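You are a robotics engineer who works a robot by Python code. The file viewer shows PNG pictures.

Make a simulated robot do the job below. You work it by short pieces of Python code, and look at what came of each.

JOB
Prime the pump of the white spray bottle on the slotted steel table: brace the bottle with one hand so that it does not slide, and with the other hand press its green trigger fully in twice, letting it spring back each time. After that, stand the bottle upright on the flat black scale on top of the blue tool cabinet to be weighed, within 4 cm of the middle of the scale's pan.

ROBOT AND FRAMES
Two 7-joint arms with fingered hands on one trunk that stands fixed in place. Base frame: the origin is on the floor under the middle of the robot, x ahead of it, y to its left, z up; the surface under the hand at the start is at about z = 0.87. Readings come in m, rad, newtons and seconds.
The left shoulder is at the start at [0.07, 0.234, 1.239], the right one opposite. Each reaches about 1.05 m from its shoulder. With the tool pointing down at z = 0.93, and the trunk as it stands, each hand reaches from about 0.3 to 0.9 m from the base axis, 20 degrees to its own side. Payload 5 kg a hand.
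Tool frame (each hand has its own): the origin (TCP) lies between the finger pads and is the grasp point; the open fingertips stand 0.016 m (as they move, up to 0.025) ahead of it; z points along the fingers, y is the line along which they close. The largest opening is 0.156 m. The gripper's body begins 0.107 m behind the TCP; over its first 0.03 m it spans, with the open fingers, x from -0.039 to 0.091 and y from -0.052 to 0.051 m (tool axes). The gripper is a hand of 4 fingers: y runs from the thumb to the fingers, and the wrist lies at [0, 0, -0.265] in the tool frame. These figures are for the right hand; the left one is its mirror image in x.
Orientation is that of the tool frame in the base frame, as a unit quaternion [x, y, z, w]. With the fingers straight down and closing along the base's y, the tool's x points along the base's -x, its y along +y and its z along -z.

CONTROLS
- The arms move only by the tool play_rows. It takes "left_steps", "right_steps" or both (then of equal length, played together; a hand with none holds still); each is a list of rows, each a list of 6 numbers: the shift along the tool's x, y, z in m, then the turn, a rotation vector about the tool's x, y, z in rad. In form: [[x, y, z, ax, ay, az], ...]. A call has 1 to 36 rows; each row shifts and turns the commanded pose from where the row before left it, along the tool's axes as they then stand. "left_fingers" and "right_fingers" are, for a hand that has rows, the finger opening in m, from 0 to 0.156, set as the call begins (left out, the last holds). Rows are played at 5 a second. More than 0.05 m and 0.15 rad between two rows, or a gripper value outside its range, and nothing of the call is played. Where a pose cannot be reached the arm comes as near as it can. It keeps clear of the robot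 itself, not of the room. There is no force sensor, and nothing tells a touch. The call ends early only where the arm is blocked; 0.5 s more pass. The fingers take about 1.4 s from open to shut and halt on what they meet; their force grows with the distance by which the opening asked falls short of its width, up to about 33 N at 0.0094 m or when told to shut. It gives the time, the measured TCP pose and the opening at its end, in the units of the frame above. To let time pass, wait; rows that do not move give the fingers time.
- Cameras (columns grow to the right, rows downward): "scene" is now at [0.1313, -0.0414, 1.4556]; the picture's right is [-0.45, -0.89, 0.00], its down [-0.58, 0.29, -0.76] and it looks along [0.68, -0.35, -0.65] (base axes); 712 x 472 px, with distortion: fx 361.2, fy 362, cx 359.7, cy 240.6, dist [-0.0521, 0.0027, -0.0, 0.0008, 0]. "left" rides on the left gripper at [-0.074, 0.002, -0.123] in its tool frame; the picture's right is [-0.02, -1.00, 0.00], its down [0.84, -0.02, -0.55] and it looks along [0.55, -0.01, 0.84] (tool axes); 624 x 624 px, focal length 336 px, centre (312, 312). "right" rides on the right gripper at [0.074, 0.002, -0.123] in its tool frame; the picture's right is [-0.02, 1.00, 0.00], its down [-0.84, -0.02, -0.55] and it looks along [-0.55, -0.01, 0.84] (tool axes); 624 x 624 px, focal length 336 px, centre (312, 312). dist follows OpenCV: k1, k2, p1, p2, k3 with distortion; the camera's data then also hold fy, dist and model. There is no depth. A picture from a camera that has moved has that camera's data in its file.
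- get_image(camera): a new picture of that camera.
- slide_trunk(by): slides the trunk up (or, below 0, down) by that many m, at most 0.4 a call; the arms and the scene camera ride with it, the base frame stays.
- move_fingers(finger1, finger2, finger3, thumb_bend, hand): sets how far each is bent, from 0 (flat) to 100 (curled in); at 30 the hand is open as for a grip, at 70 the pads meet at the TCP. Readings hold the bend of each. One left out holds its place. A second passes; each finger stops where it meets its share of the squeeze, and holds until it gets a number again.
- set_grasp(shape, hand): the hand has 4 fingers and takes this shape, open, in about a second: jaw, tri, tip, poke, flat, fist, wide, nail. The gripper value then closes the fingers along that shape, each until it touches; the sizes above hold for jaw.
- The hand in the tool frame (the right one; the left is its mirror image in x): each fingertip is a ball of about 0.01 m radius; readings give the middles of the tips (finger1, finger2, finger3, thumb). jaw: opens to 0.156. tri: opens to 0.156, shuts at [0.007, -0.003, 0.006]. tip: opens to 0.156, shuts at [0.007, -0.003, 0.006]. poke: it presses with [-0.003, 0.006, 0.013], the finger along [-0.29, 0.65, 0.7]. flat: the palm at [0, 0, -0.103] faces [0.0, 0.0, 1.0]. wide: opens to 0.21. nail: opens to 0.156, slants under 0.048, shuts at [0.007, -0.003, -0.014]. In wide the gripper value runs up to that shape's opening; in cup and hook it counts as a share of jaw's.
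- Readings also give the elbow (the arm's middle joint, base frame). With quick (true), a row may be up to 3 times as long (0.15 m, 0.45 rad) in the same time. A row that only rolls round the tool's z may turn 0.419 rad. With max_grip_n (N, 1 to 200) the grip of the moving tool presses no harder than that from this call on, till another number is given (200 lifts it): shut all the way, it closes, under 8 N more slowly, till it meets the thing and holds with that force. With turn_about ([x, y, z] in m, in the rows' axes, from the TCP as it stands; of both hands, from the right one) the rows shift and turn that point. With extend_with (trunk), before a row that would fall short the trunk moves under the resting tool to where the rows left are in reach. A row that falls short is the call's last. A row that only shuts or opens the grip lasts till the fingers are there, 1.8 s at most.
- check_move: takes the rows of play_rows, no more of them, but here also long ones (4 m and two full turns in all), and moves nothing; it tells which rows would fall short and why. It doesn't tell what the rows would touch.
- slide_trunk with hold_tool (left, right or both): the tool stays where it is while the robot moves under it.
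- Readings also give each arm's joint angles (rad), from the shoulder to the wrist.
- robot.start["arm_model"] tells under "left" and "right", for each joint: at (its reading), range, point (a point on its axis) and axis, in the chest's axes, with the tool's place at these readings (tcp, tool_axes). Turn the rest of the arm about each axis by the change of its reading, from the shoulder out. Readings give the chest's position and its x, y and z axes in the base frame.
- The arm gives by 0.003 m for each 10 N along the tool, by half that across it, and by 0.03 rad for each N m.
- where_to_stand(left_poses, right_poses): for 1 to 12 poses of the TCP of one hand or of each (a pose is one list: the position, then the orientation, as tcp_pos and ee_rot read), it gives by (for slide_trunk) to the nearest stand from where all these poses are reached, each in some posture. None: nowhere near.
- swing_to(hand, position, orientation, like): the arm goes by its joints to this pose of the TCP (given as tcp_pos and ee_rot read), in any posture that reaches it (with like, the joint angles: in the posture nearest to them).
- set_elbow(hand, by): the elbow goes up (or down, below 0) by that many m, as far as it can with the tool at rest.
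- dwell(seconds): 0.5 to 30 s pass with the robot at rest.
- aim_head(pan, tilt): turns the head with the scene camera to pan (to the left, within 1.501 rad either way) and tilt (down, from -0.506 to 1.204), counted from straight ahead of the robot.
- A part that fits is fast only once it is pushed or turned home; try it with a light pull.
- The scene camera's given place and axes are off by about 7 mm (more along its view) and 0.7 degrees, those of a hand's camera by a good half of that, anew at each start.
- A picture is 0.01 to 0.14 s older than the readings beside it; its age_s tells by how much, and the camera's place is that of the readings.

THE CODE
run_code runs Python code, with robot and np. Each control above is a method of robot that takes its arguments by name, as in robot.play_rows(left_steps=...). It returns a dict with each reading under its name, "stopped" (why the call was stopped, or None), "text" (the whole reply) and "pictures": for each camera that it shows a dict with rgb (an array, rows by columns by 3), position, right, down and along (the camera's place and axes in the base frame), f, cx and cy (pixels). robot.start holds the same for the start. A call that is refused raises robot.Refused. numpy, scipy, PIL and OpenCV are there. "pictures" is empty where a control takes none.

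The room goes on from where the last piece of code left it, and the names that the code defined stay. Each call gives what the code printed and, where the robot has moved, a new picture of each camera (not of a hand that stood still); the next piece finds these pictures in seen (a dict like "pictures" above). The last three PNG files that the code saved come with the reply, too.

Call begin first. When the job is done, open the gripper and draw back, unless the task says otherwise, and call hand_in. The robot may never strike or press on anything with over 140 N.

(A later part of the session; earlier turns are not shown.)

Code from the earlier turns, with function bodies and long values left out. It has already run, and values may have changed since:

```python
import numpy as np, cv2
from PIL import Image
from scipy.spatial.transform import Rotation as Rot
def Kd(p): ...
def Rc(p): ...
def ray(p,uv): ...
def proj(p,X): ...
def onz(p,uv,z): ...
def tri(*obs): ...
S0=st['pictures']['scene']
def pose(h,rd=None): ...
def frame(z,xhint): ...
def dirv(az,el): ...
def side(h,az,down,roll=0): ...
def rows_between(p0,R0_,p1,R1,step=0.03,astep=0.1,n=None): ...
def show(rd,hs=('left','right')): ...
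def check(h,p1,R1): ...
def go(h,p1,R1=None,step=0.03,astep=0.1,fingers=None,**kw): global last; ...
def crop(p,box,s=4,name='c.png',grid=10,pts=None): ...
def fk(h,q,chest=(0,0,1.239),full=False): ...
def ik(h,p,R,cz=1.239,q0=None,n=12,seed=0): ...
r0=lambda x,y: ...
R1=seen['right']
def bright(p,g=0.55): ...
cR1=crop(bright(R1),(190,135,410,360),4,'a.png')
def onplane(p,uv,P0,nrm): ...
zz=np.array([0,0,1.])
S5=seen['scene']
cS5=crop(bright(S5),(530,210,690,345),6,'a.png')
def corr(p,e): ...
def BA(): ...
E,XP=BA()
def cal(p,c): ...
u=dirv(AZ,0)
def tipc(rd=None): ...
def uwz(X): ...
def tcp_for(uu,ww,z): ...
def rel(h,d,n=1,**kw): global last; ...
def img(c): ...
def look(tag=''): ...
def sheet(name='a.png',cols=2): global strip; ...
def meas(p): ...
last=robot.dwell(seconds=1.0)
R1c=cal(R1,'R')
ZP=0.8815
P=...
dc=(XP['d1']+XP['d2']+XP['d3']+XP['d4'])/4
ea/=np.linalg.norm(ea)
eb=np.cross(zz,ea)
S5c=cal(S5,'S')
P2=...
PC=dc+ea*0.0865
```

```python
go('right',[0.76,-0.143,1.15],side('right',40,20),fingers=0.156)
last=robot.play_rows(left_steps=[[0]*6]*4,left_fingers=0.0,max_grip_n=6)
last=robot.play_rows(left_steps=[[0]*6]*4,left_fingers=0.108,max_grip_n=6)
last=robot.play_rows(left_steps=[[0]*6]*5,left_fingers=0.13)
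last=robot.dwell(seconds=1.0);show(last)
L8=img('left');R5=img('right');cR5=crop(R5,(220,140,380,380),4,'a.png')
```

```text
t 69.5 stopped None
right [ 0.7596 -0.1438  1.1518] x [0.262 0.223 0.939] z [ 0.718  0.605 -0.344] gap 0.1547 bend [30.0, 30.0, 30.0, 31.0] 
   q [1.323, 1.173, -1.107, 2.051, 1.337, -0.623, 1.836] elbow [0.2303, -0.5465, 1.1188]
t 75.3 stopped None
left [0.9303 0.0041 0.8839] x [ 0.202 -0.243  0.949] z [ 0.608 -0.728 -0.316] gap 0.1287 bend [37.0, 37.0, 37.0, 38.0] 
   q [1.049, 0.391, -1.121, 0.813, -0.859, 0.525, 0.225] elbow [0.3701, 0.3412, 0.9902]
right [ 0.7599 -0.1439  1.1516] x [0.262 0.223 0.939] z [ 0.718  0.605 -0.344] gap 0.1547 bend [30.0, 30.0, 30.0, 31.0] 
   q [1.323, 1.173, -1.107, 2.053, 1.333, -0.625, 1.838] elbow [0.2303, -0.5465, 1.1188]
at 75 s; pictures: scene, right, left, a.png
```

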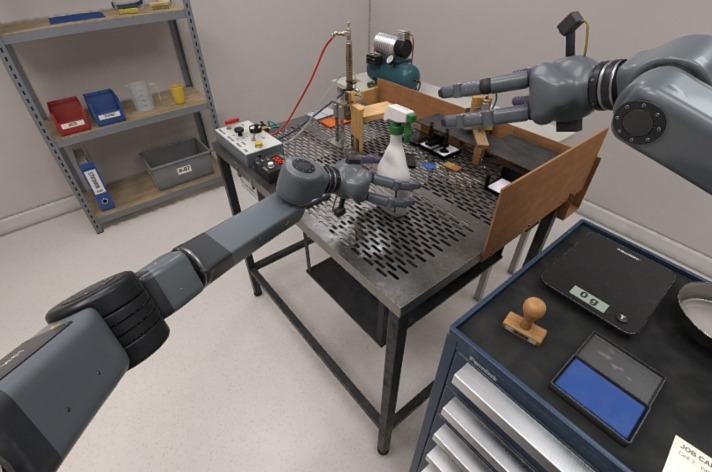

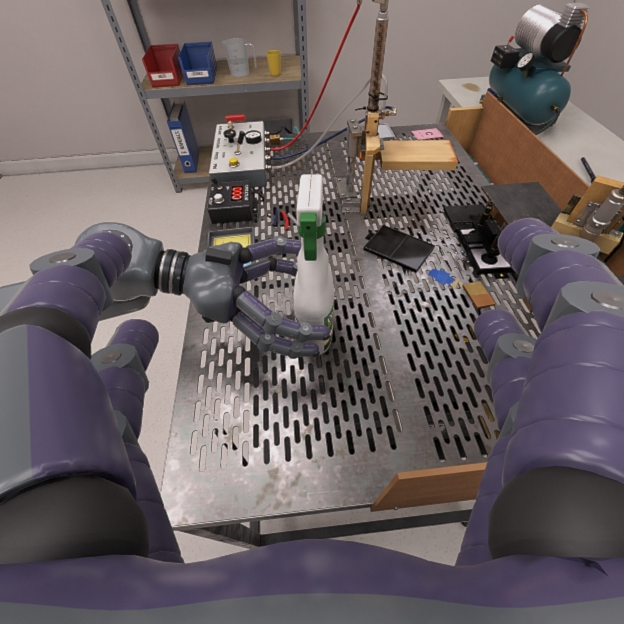

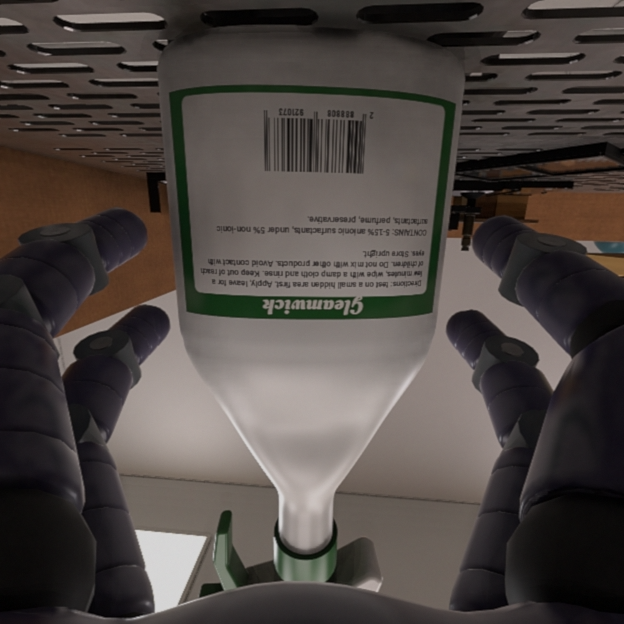

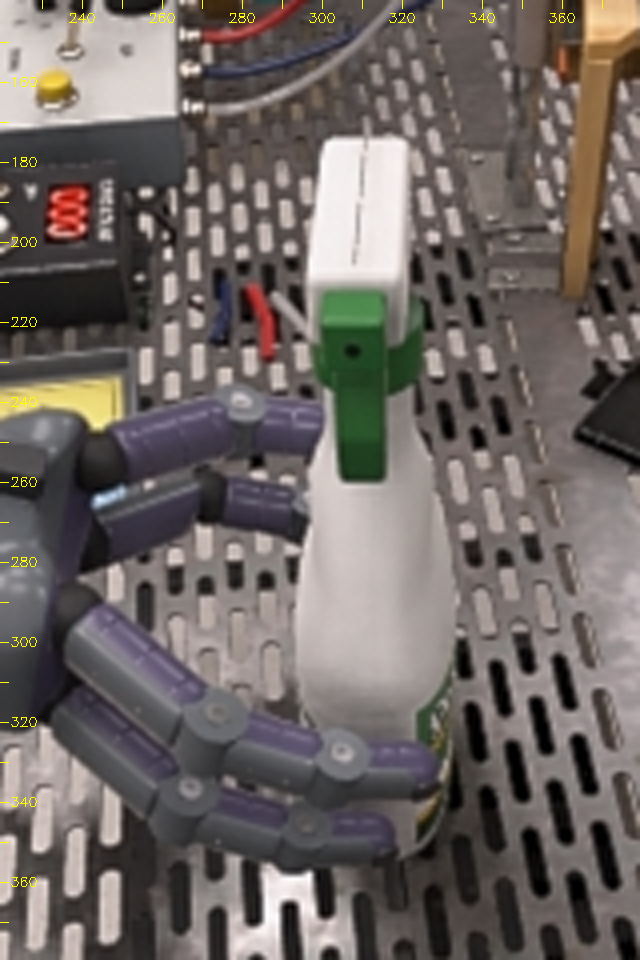

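```python
R5c=cal(R5,'R');L8c=cal(L8,'L')
a=onz(R5c,cR5(355,268),1.069);b=onz(R5c,cR5(365,142),1.069);d=b-a;az2=np.degrees(np.arctan2(d[1],d[0]));print(a,b,az2)
Bn=tri((R5c,cR5(367,345)),(L8c,(305,545)));print(Bn)
t=(Bn[0]-a)[:2]@d[:2]/(d[:2]@d[:2]);B2=a+d*t;B2[2]=0;print(B2,uwz(B2))
az2=float(np.clip(az2,34,42));u2=dirv(az2,0);w2=dirv(az2+90,0)
RL2=side('left',az2-90,18,180);pL2=B2+zz*0.881+w2*0.006
go('left',pL2,RL2,step=0.004,astep=0.03)
for i in range(2):
    last=robot.play_rows(left_steps=[[0]*6]*5,left_fingers=0.0,max_grip_n=6)
show(last,('left',));print(last['left_fingertips'])
last=robot.play_rows(left_steps=[[0]*6]*5,left_fingers=0.0,max_grip_n=26);show(last,('left',));print(last['left_fingertips'])
R6=img('right');crop(R6,(220,140,380,380),4,'a.png')
```

```text
[ 0.8959 -0.0248  1.069 ] [0.939  0.0081 1.069 ] 37.31869370105533
(array([0.9308, 0.0024, 1.0108]), [0.0005, 0.0005])
[0.9311 0.002  0.    ] [-0.0002  0.0011  0.    ]
t 76.1 stopped None
left [0.9269 0.0072 0.8803] x [ 0.183 -0.243  0.953] z [ 0.581 -0.755 -0.304] gap 0.1287 bend [37.0, 37.0, 37.0, 38.0] 
   q [1.038, 0.375, -1.089, 0.777, -0.827, 0.586, 0.15] elbow [0.3683, 0.3331, 0.9885]
t 80.0 stopped None
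left [0.9266 0.0068 0.8804] x [ 0.183 -0.245  0.952] z [ 0.581 -0.754 -0.306] gap 0.0967 bend [46.0, 46.0, 45.0, 45.0] 
   q [1.038, 0.375, -1.091, 0.777, -0.829, 0.586, 0.152] elbow [0.3683, 0.3331, 0.9885]
[[-0.0213, 0.057, 0.0061], [0.0214, 0.0561, 0.0051], [0.0217, -0.0594, 0.0059], [-0.0222, -0.0605, 0.0063]]
t 81.1 stopped None
left [0.9274 0.0077 0.8803] x [ 0.186 -0.246  0.951] z [ 0.58  -0.754 -0.308] gap 0.0944 bend [46.0, 47.0, 45.0, 46.0] 
   q [1.042, 0.375, -1.093, 0.773, -0.829, 0.588, 0.154] elbow [0.3675, 0.3377, 0.9905]
[[-0.0222, 0.0555, 0.0067], [0.0226, 0.0553, 0.0059], [0.021, -0.0585, 0.0064], [-0.0223, -0.0589, 0.0058]]
at 81 s; pictures: scene, left, a.png
```

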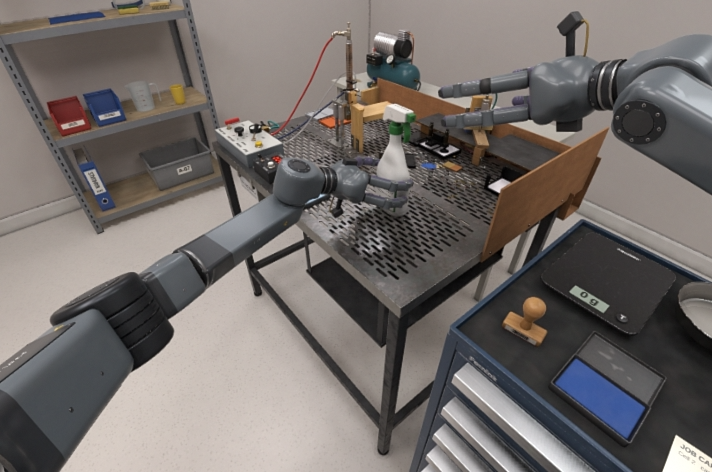

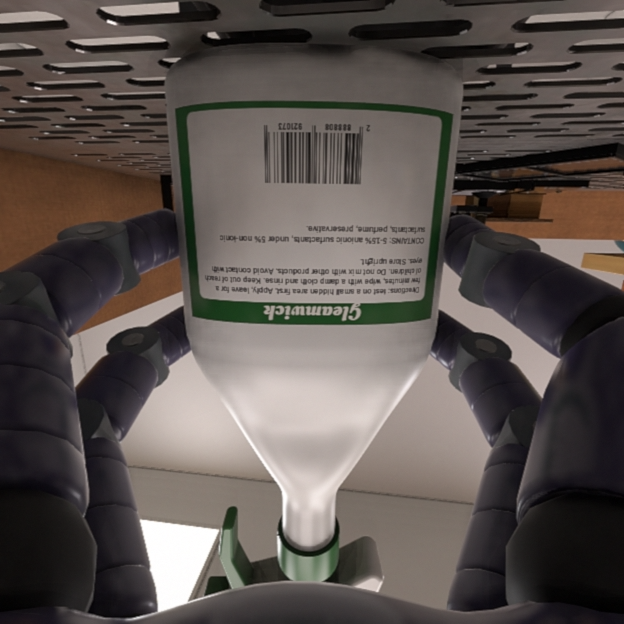

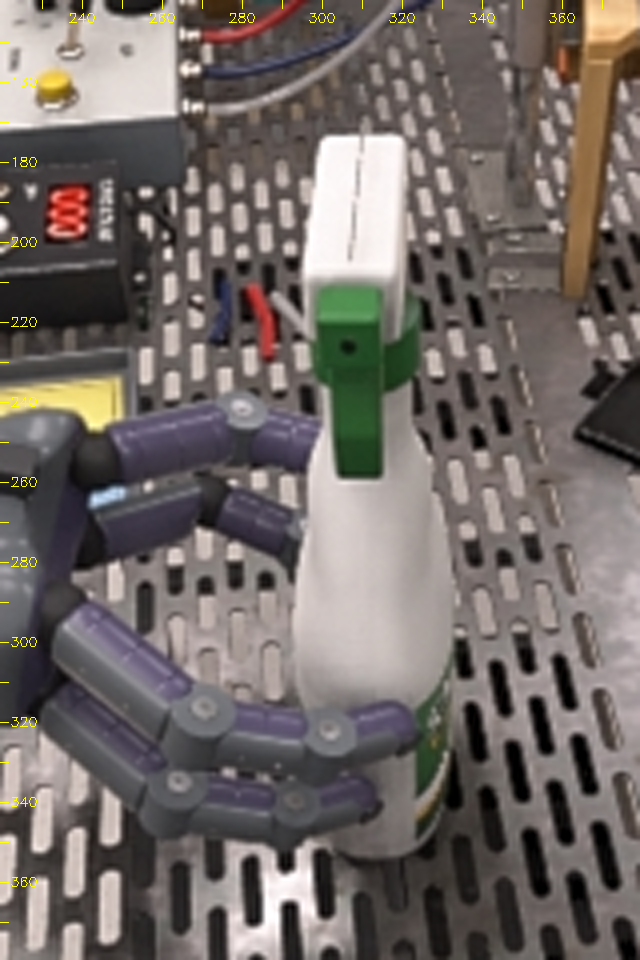

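```python
pG,RG=pose('left');L9=img('left')
rel('left',zz*0.03,5);last=robot.dwell(seconds=0.7);show(last,('left',));print(last['left_fingertips'])
L10=img('left');R7=img('right');crop(R7,(220,120,380,380),4,'a.png')
def shift(p,q,box):
    a=cv2.cvtColor(p['rgb'],cv2.COLOR_RGB2GRAY)[box[1]:box[3],box[0]:box[2]];b=cv2.cvtColor(q['rgb'],cv2.COLOR_RGB2GRAY)
    m=cv2.matchTemplate(b,a,cv2.TM_CCOEFF_NORMED);_,v,_,l=cv2.minMaxLoc(m);return l[0]-box[0],l[1]-box[1],round(v,2)
def slip(q):print('slip barcode',shift(L9,q,(255,115,375,195)),'name',shift(L9,q,(250,270,375,328)),'collar',shift(L9,q,(275,510,342,578)))
slip(L10)
```

```text
t 84.0 stopped None
left [0.9273 0.0064 0.9099] x [ 0.186 -0.244  0.952] z [ 0.579 -0.755 -0.307] gap 0.0944 bend [46.0, 47.0, 45.0, 46.0] 
   q [1.08, 0.412, -1.117, 0.829, -0.855, 0.581, 0.236] elbow [0.3706, 0.3452, 1.0025]
[[-0.0222, 0.0555, 0.0067], [0.0226, 0.0553, 0.0059], [0.021, -0.0585, 0.0064], [-0.0223, -0.0589, 0.0058]]
slip barcode (0, -1, 0.98) name (0, -1, 0.98) collar (0, 1, 0.99)
at 84 s; pictures: scene, left, a.png
```

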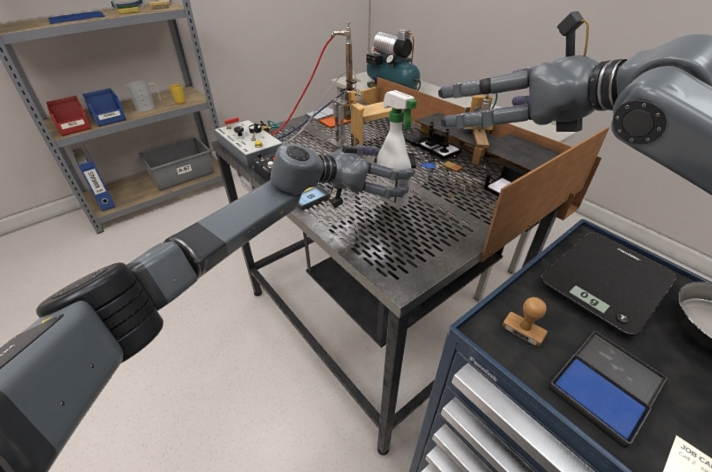

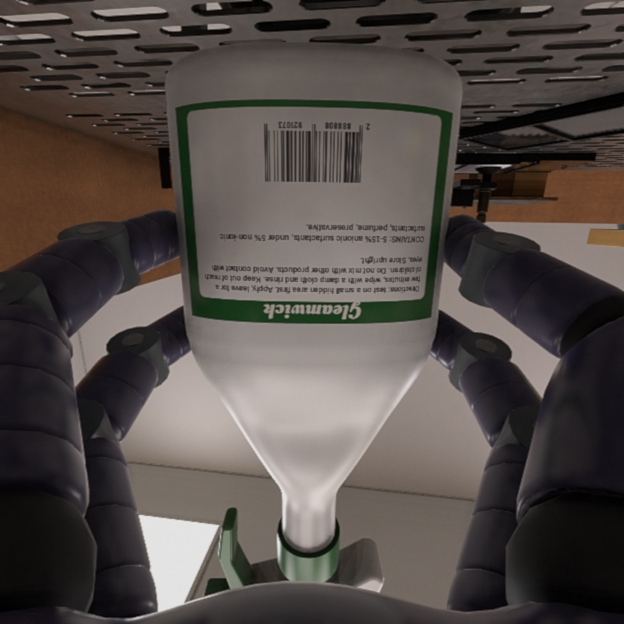

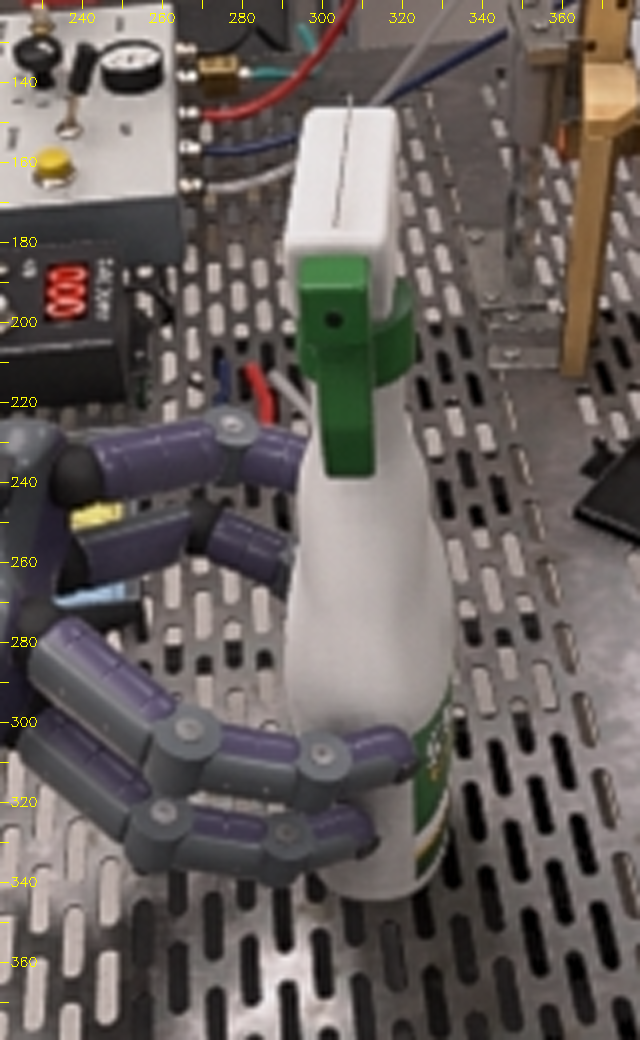

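```python
go('right',[0.72,-0.24,1.28],side('right',28,15))
print(check('right',[0.62,-0.78,1.32],side('right',-25,15)))
go('right',[0.62,-0.78,1.32],side('right',-25,15),step=0.04)
slip(img('left'))
go('left',[0.88,0.0,1.12],RG,step=0.02)
slip(img('left'))
last=robot.aim_head(pan=-0.45,tilt=0.65)
```

```text
t 86.3 stopped None
right [ 0.7192 -0.2396  1.2816] x [0.227 0.117 0.967] z [ 0.854  0.453 -0.255] gap 0.1547 bend [30.0, 30.0, 30.0, 31.0] 
   q [1.401, 1.358, -0.944, 2.15, 1.3, -0.74, 2.051] elbow [0.1724, -0.5714, 1.1443]
every row is in reach
right fingertips at the last pose, as now bent (base frame): [[0.594, -0.865, 1.34], [0.584, -0.86, 1.297], [0.658, -0.701, 1.297], [0.668, -0.706, 1.34]]
t 89.8 stopped None
right [ 0.6195 -0.7808  1.3208] x [ 0.236 -0.108  0.966] z [ 0.875 -0.408 -0.26 ] gap 0.1547 bend [30.0, 30.0, 30.0, 31.0] 
   q [1.335, 1.803, -0.892, 1.745, 1.126, -0.806, 2.119] elbow [0.0213, -0.5828, 1.1765]
slip barcode (0, -2, 0.98) name (0, -2, 0.96) collar (0, 2, 0.99)
t 92.4 stopped None
left [0.8795 0.0017 1.1199] x [ 0.189 -0.248  0.95 ] z [ 0.575 -0.757 -0.311] gap 0.0943 bend [46.0, 47.0, 45.0, 46.0] 
   q [1.419, 0.623, -1.269, 1.15, -1.035, 0.621, 0.796] elbow [0.3725, 0.411, 1.1043]
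slip barcode (0, -2, 0.95) name (0, -2, 0.99) collar (0, 2, 0.97)
at 94 s; pictures: scene, right, left
```

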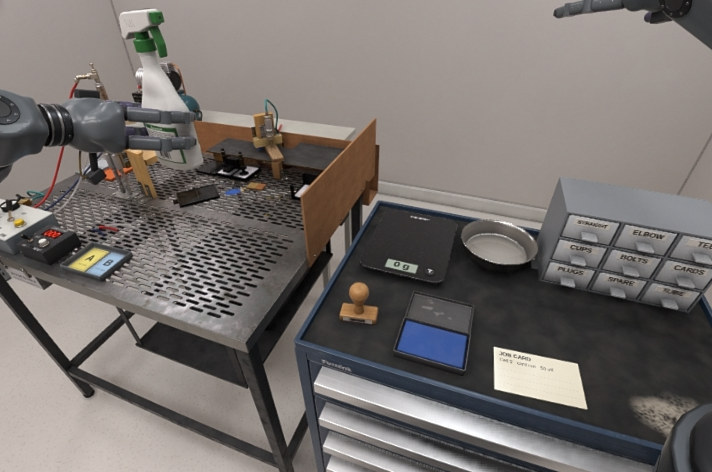

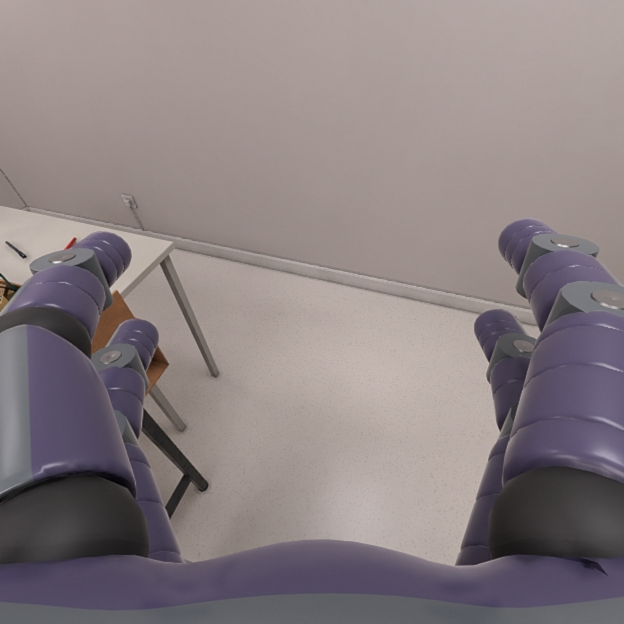

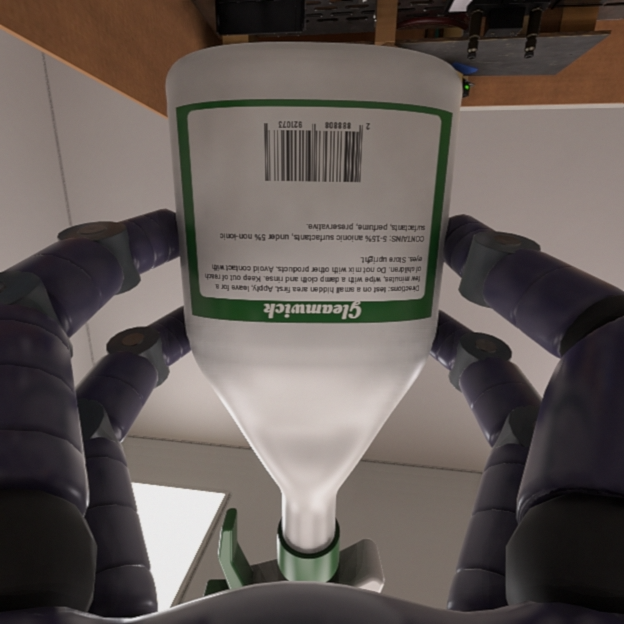

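```python
Rz=Rot.from_rotvec([0,0,np.radians(-10)]);RP=Rz*RG
off=B2-pG;off[2]=0;off=Rz.apply(off)
tgt=PC+ea*0.005-off
pa=np.array([tgt[0],tgt[1],1.12]);print(pa)
c=check('left',pa,RP);print(c)
if c.startswith('every row'):
    go('left',pa,RP,step=0.02)
    slip(img('left'))
    print(check('left',[tgt[0],tgt[1],0.955],RP))
```

```text
[ 0.636  -0.4013  1.12  ]
every row is in reach
left fingertips at the last pose, as now bent (base frame): [[0.586, -0.426, 1.097], [0.593, -0.438, 1.139], [0.693, -0.386, 1.14], [0.688, -0.373, 1.098]]
t 99.7 stopped None
left [ 0.6373 -0.4041  1.1194] x [ 0.145 -0.277  0.95 ] z [ 0.442 -0.841 -0.312] gap 0.0943 bend [46.0, 47.0, 45.0, 46.0] 
   q [1.857, 0.075, -1.7, 1.339, -1.747, 0.318, 2.073] elbow [0.4092, 0.2286, 1.2387]
slip barcode (0, -2, 0.92) name (0, -3, 0.95) collar (0, 3, 0.85)
every row is in reach
left fingertips at the last pose, as now bent (base frame): [[0.586, -0.424, 0.933], [0.593, -0.435, 0.975], [0.693, -0.383, 0.975], [0.688, -0.371, 0.933]]
at 100 s; pictures: scene, left
```

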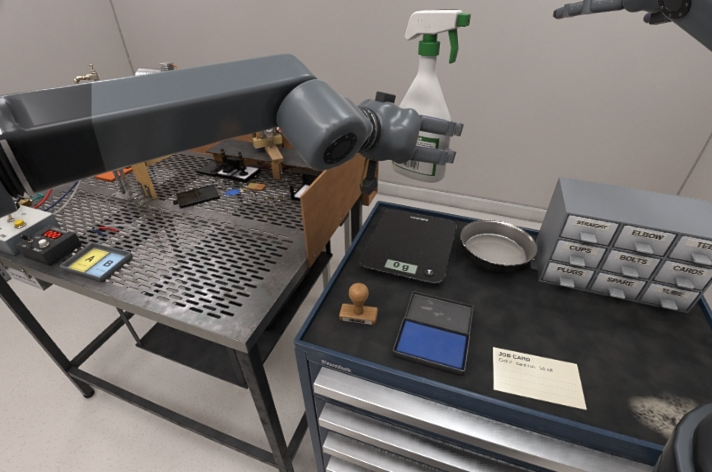

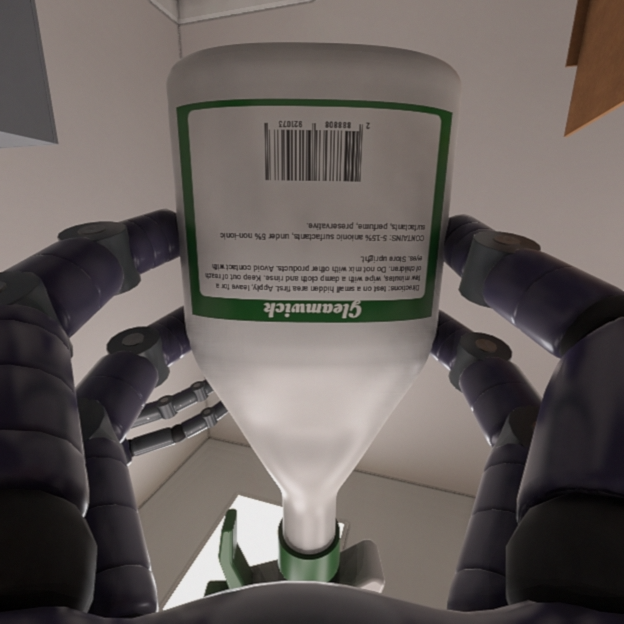

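```python
go('left',[tgt[0],tgt[1],1.0],RP,step=0.015)
P_,M_,pts,ax=fk('left',last['left_joint angles'],np.array(last['chest position']),True);print('wrist',pts[5],'axis6',ax[5],'p5',pts[4])
Sx=img('scene');Lx=img('left');slip(Lx)
crop(bright(Sx,0.7),(270,60,520,340),4,'a.png')
```

```text
t 101.8 stopped None
left [ 0.6375 -0.3996  1.0007] x [ 0.136 -0.272  0.953] z [ 0.445 -0.843 -0.304] gap 0.0943 bend [46.0, 47.0, 45.0, 46.0] 
   q [1.632, 0.084, -1.681, 1.389, -2.236, 0.298, 2.351] elbow [0.4185, 0.2305, 1.1627]
wrist [ 0.5192 -0.1775  1.081 ] axis6 [0.7249 0.1382 0.6748] p5 [0.4913 0.1075 1.1533]
slip barcode (0, -3, 0.94) name (0, -3, 0.98) collar (0, 3, 0.85)
at 102 s; pictures: scene, left, a.png
```

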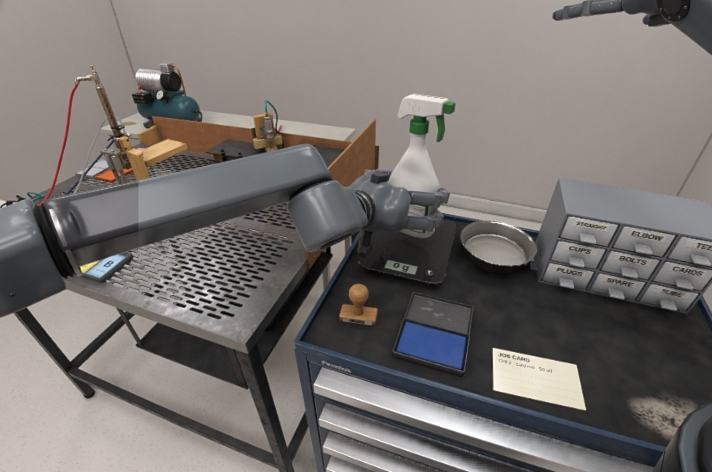

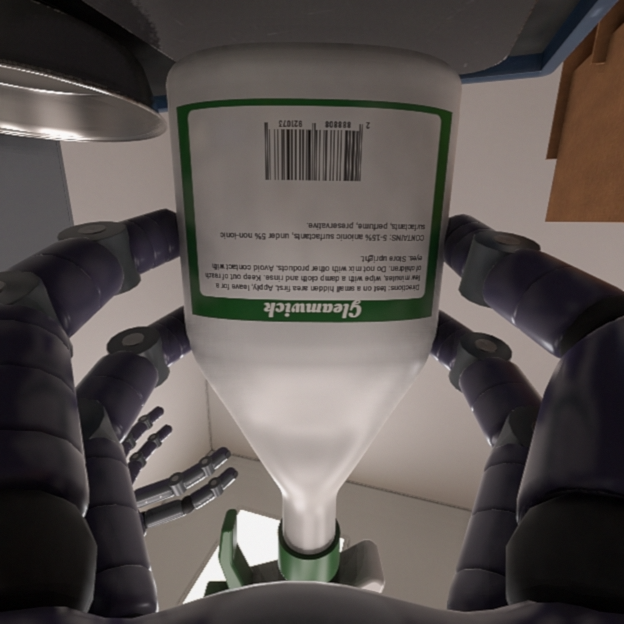

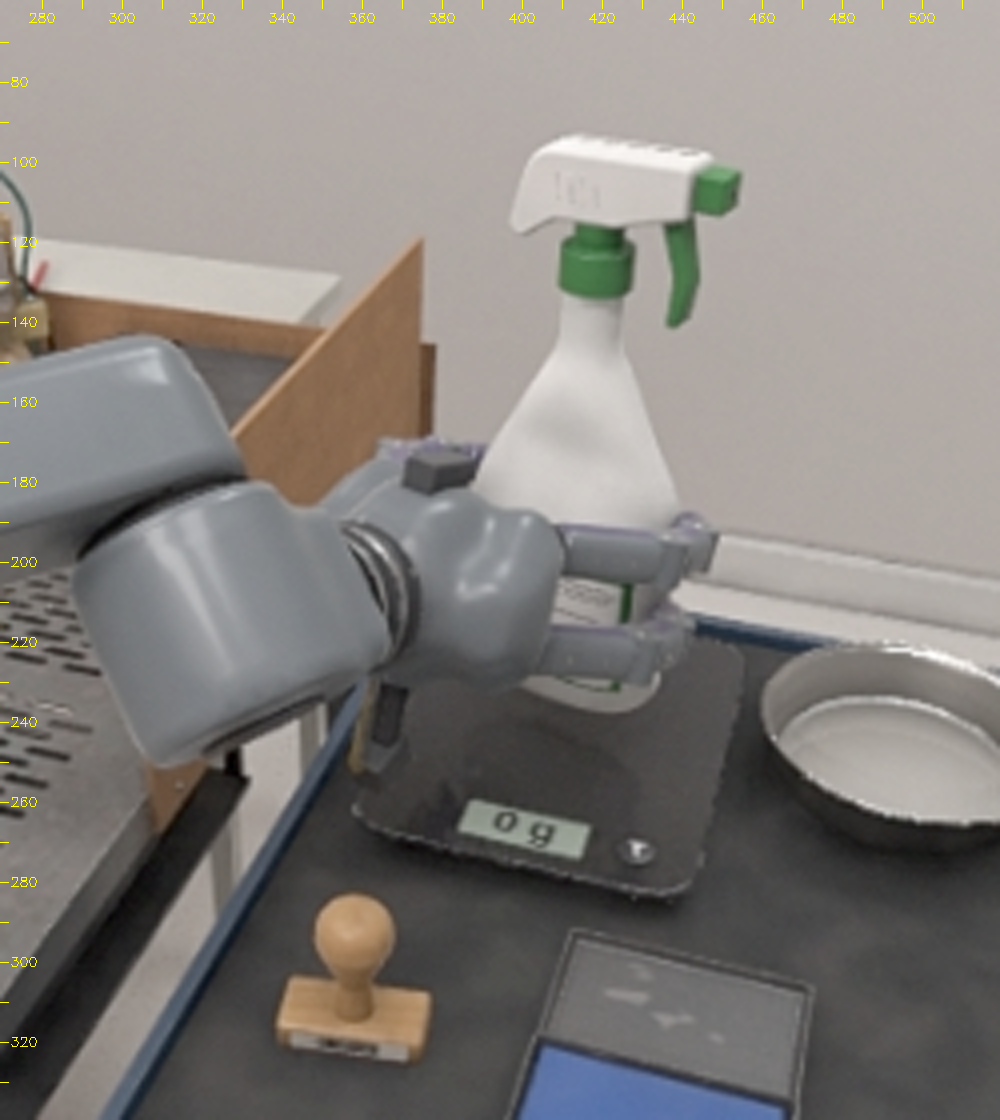

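```python
def disp(p):return cv2.cvtColor(p['rgb'],cv2.COLOR_RGB2GRAY)[255:280,380:422]
T0=cv2.cvtColor(Sx['rgb'],cv2.COLOR_RGB2GRAY)[262:272,388:413]
strip=[]
def looks():
    p=img('scene');v=cv2.minMaxLoc(cv2.matchTemplate(disp(p),T0,cv2.TM_CCOEFF_NORMED))[1]
    a=cv2.resize(bright(p,0.7)['rgb'][225:290,360:460],None,fx=5,fy=5,interpolation=cv2.INTER_CUBIC)
    cv2.putText(a,f"z={pose('left')[0][2]:.4f}",(5,318),0,0.7,(255,255,0),2);strip.append(a);print(pose('left')[0],round(v,3),last['stopped']);return v
rel('left',np.array([-0.0015,-0.001,-0.028]),4);v=looks()
for i in range(5):
    if v<0.9:break
    rel('left',-zz*0.003,1);v=looks()
sheet();slip(img('left'))
```

```text
[ 0.6348 -0.4007  0.9725] 0.974 None
[ 0.6342 -0.3997  0.9695] 0.972 None
[ 0.6331 -0.3998  0.9696] 0.69 None
slip barcode (0, -2, 0.95) name (0, -2, 0.97) collar (0, 3, 0.85)
at 105 s; pictures: scene, left, a.png
```

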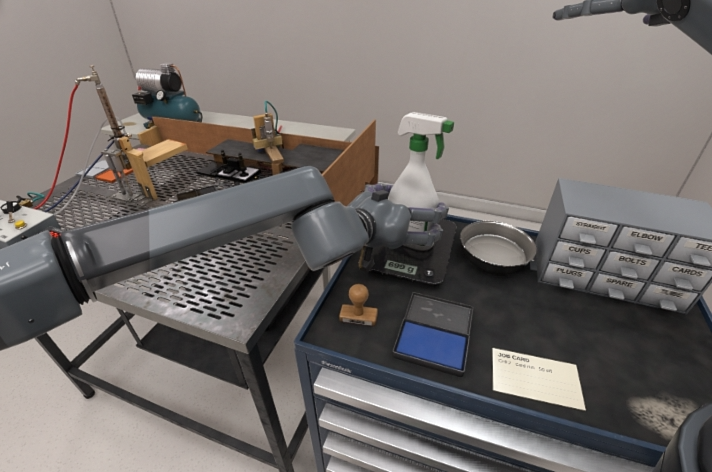

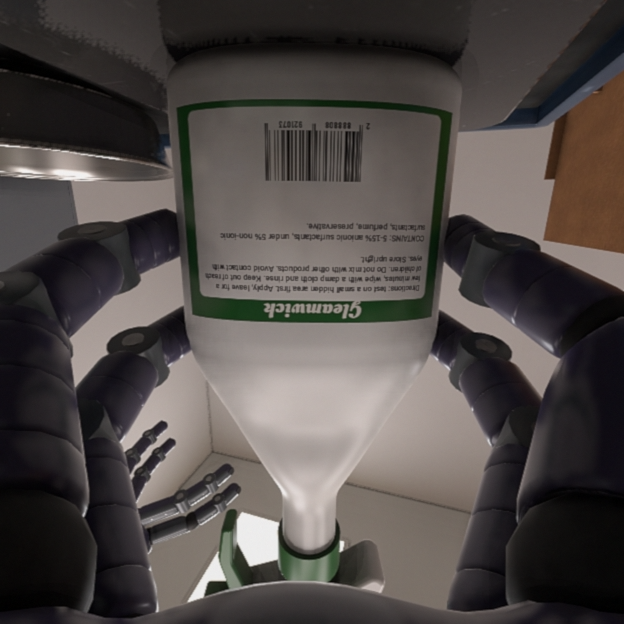

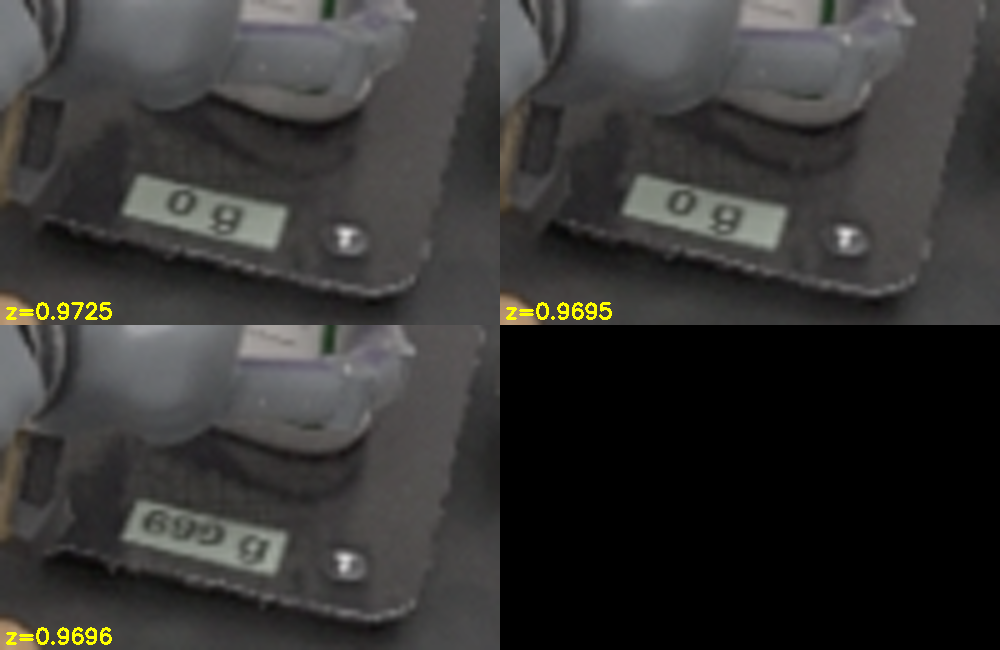

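```python
last=robot.play_rows(left_steps=[[0]*6]*4,left_fingers=0.0,max_grip_n=6)
last=robot.play_rows(left_steps=[[0]*6]*4,left_fingers=0.108,max_grip_n=6)
last=robot.play_rows(left_steps=[[0]*6]*5,left_fingers=0.13)
last=robot.play_rows(left_steps=[[0]*6]*4,left_fingers=0.156,max_grip_n=200)
last=robot.dwell(seconds=1.0);show(last,('left',))
looks();sheet(cols=1);slip(img('left'))
zP=RP.as_matrix()[:,2];print(check('left',pose('left')[0]-zP*0.12+zz*0.03,RP))
```

```text
t 112.7 stopped None
left [ 0.6322 -0.3989  0.9658] x [ 0.135 -0.271  0.953] z [ 0.442 -0.844 -0.303] gap 0.155 bend [30.0, 30.0, 30.0, 30.0] 
   q [1.553, 0.082, -1.665, 1.389, -2.358, 0.304, 2.395] elbow [0.4209, 0.2323, 1.1359]
[ 0.6322 -0.3989  0.9658] 0.71 None
slip barcode (-2, 9, 0.91) name (-2, 6, 0.94) collar (0, 0, 0.87)
every row is in reach
left fingertips at the last pose, as now bent (base frame): [[0.503, -0.339, 1.011], [0.509, -0.35, 1.053], [0.665, -0.269, 1.053], [0.658, -0.257, 1.011]]
at 113 s; pictures: scene, left, a.png
```

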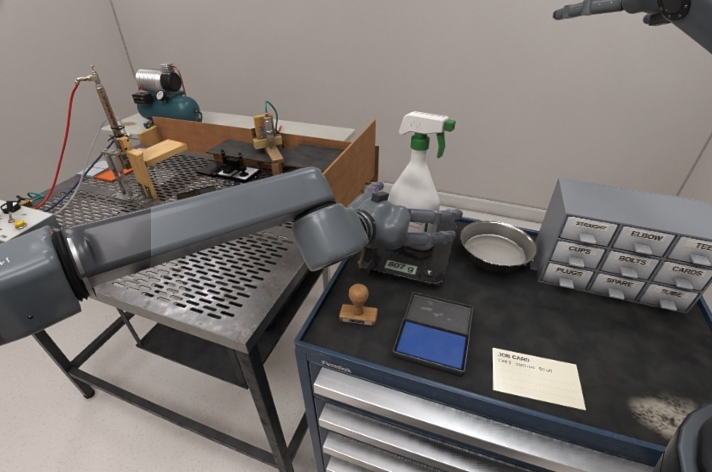

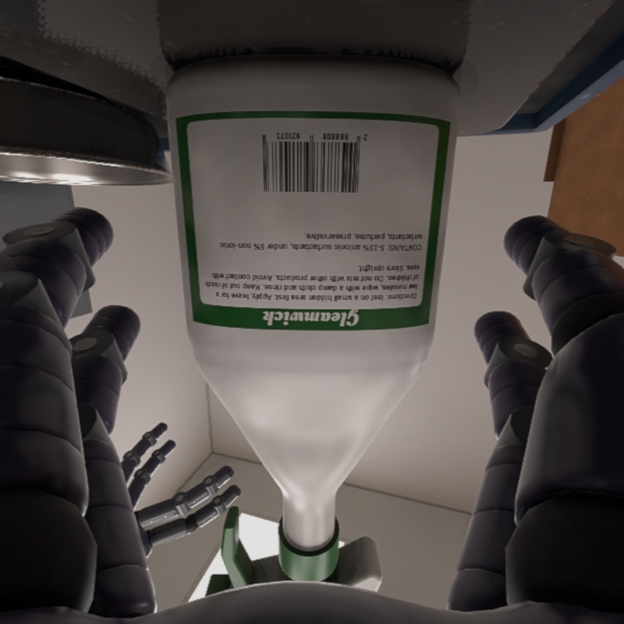

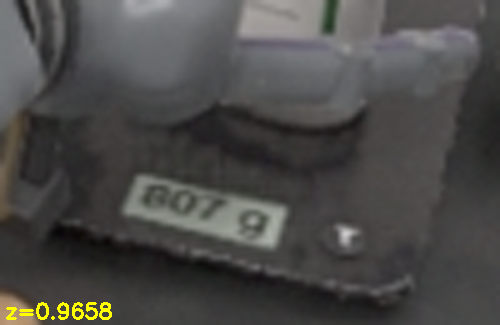

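```python
hz=np.array([zP[0],zP[1],0]);hz/=np.linalg.norm(hz)
rel('left',zz*0.055-hz*0.012,5);show(last,('left',))
rel('left',zz*0.05-hz*0.11,7);show(last,('left',))
rel('left',zz*0.05-hz*0.12,6);show(last,('left',))
```

```text
t 114.2 stopped None
left [ 0.6304 -0.3901  1.0222] x [ 0.135 -0.273  0.952] z [ 0.444 -0.843 -0.305] gap 0.155 bend [30.0, 30.0, 30.0, 30.0] 
   q [1.681, 0.117, -1.677, 1.44, -2.199, 0.319, 2.358] elbow [0.4226, 0.2431, 1.1767]
t 116.0 stopped None
left [ 0.5809 -0.2911  1.073 ] x [ 0.135 -0.273  0.952] z [ 0.444 -0.843 -0.305] gap 0.155 bend [30.0, 30.0, 30.0, 30.0] 
   q [1.749, 0.428, -1.621, 1.813, -2.173, 0.41, 2.377] elbow [0.3981, 0.349, 1.2023]
t 117.7 stopped None
left [ 0.5234 -0.1853  1.1214] x [ 0.133 -0.273  0.953] z [ 0.438 -0.846 -0.304] gap 0.155 bend [30.0, 30.0, 30.0, 30.0] 
   q [1.899, 0.771, -1.656, 2.117, -1.946, 0.393, 2.251] elbow [0.3274, 0.4534, 1.2341]
at 118 s; pictures: scene, left
```

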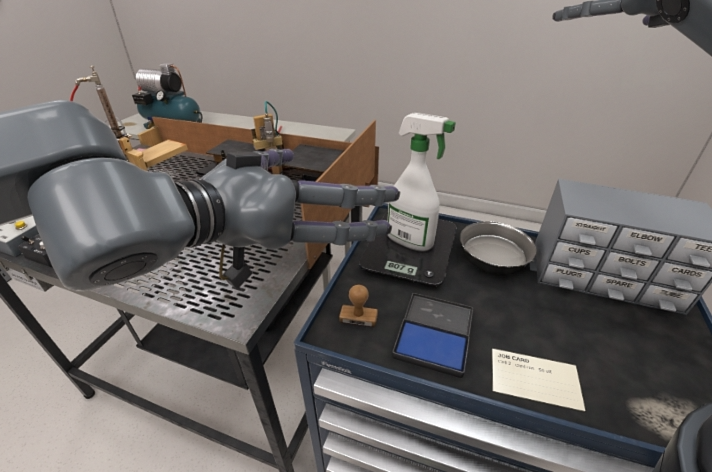

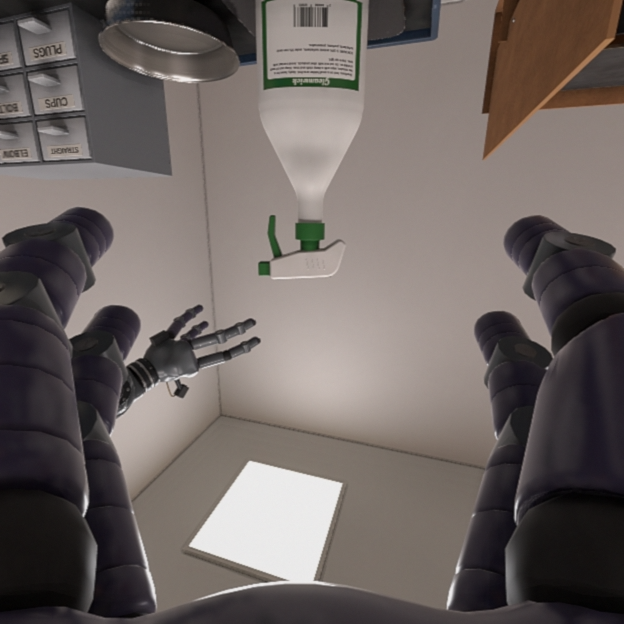

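```python
Lf=seen['left']
go('left',[0.60,-0.03,1.16],RP)
Sf=img('scene');Sfc=cal(Sf,'S')
Cc=tri((cal(Lf,'L'),(310,230)),(Sfc,(420,143)));print('collar',Cc,'offset from pan middle',(Cc[0]-PC)[:2],np.linalg.norm((Cc[0]-PC)[:2]))
Z=0.888
PCs=onz(Sfc,proj(cal(Sx,'S'),PC)[0],Z)
ring=[np.r_[PC[:2],Z]+0.04*dirv(a,0) for a in range(0,360,20)]
rect=[np.r_[PC[:2],ZP]+ea*i*0.1105+eb*j*0.085 for i in(-1,0,1) for j in(-1,0,1)]
cSf=crop(bright(Sfc,0.6),(345,100,475,295),6,'a.png',pts=rect)
Image.fromarray(np.hstack([cv2.resize(S0['rgb'][190:420,290:700],None,fx=1.5,fy=1.5),cv2.resize(Sf['rgb'][180:410,290:700],None,fx=1.5,fy=1.5)])).save('b.png')
print('stamp',onz(cal(S0,'S'),(353,305),0.922),onz(Sfc,(359,293),0.922))
```

```text
t 119.5 stopped None
left [ 0.6017 -0.0272  1.1599] x [ 0.135 -0.273  0.952] z [ 0.438 -0.846 -0.304] gap 0.1551 bend [30.0, 30.0, 30.0, 30.0] 
   q [1.658, 1.138, -1.513, 2.026, -1.045, 0.461, 1.112] elbow [0.2477, 0.5413, 1.1661]
collar (array([ 0.6383, -0.4046,  1.1015]), [0.0001, 0.0001]) offset from pan middle [ 0.0032 -0.0006] 0.003277203642208339
stamp [ 0.5103 -0.2235  0.922 ] [ 0.5107 -0.2231  0.922 ]
at 119 s; pictures: scene, left, a.png, b.png
```

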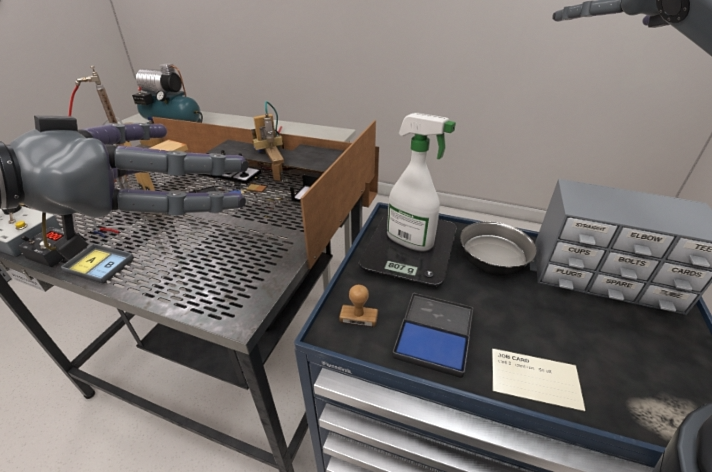

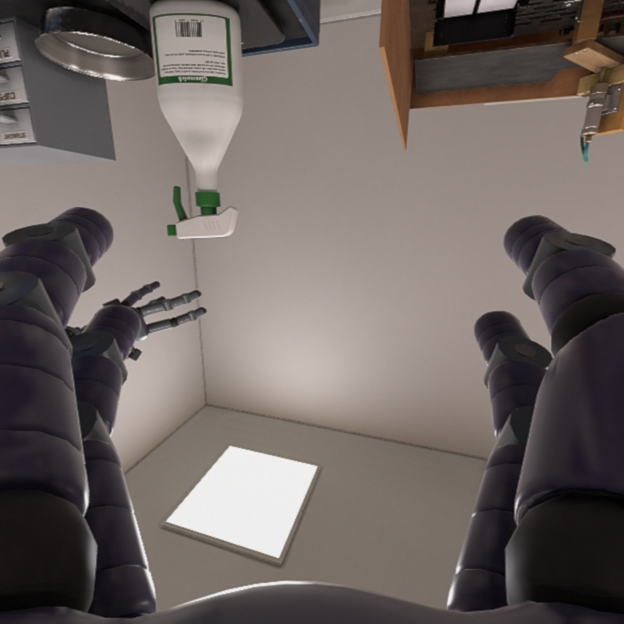

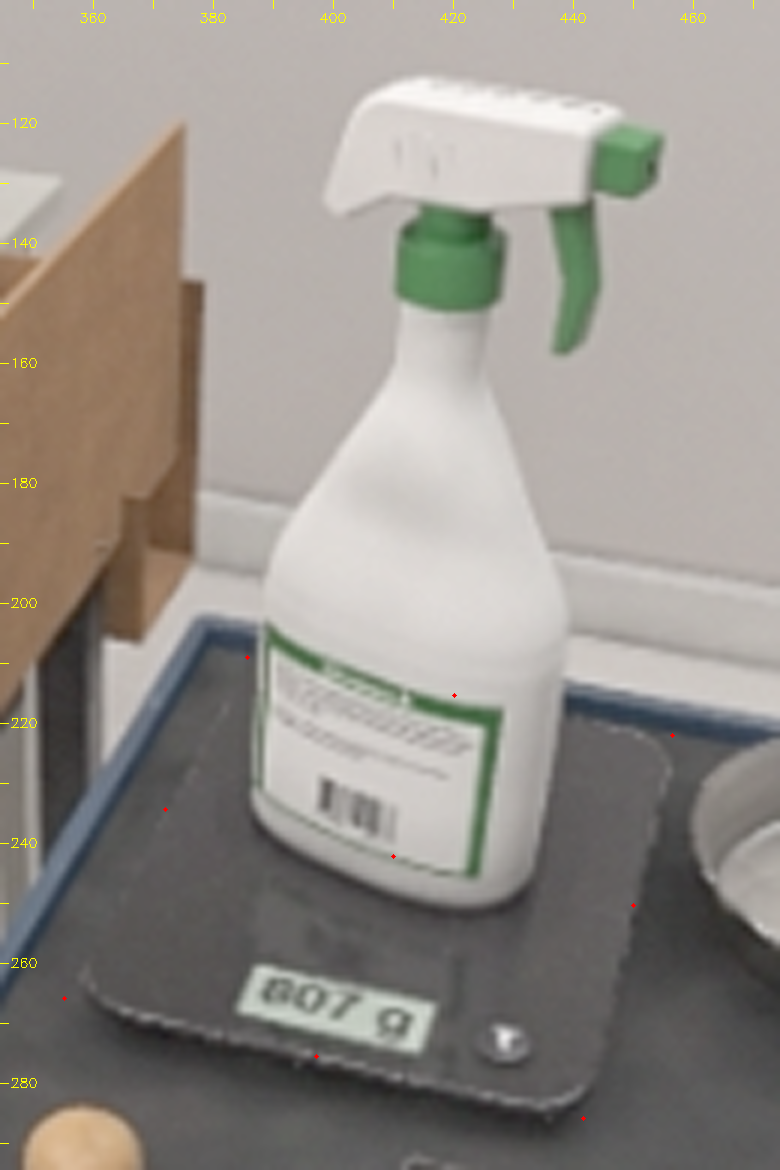

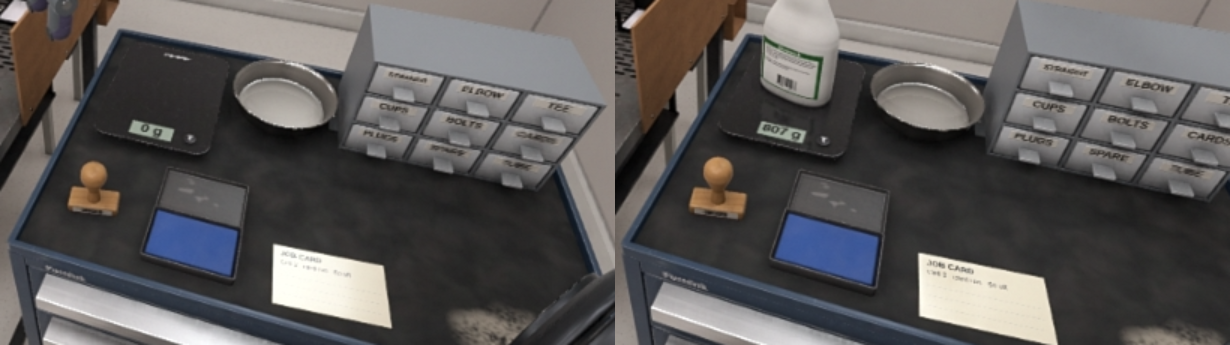

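Request:
hand_in()

```text
Handed in.
```

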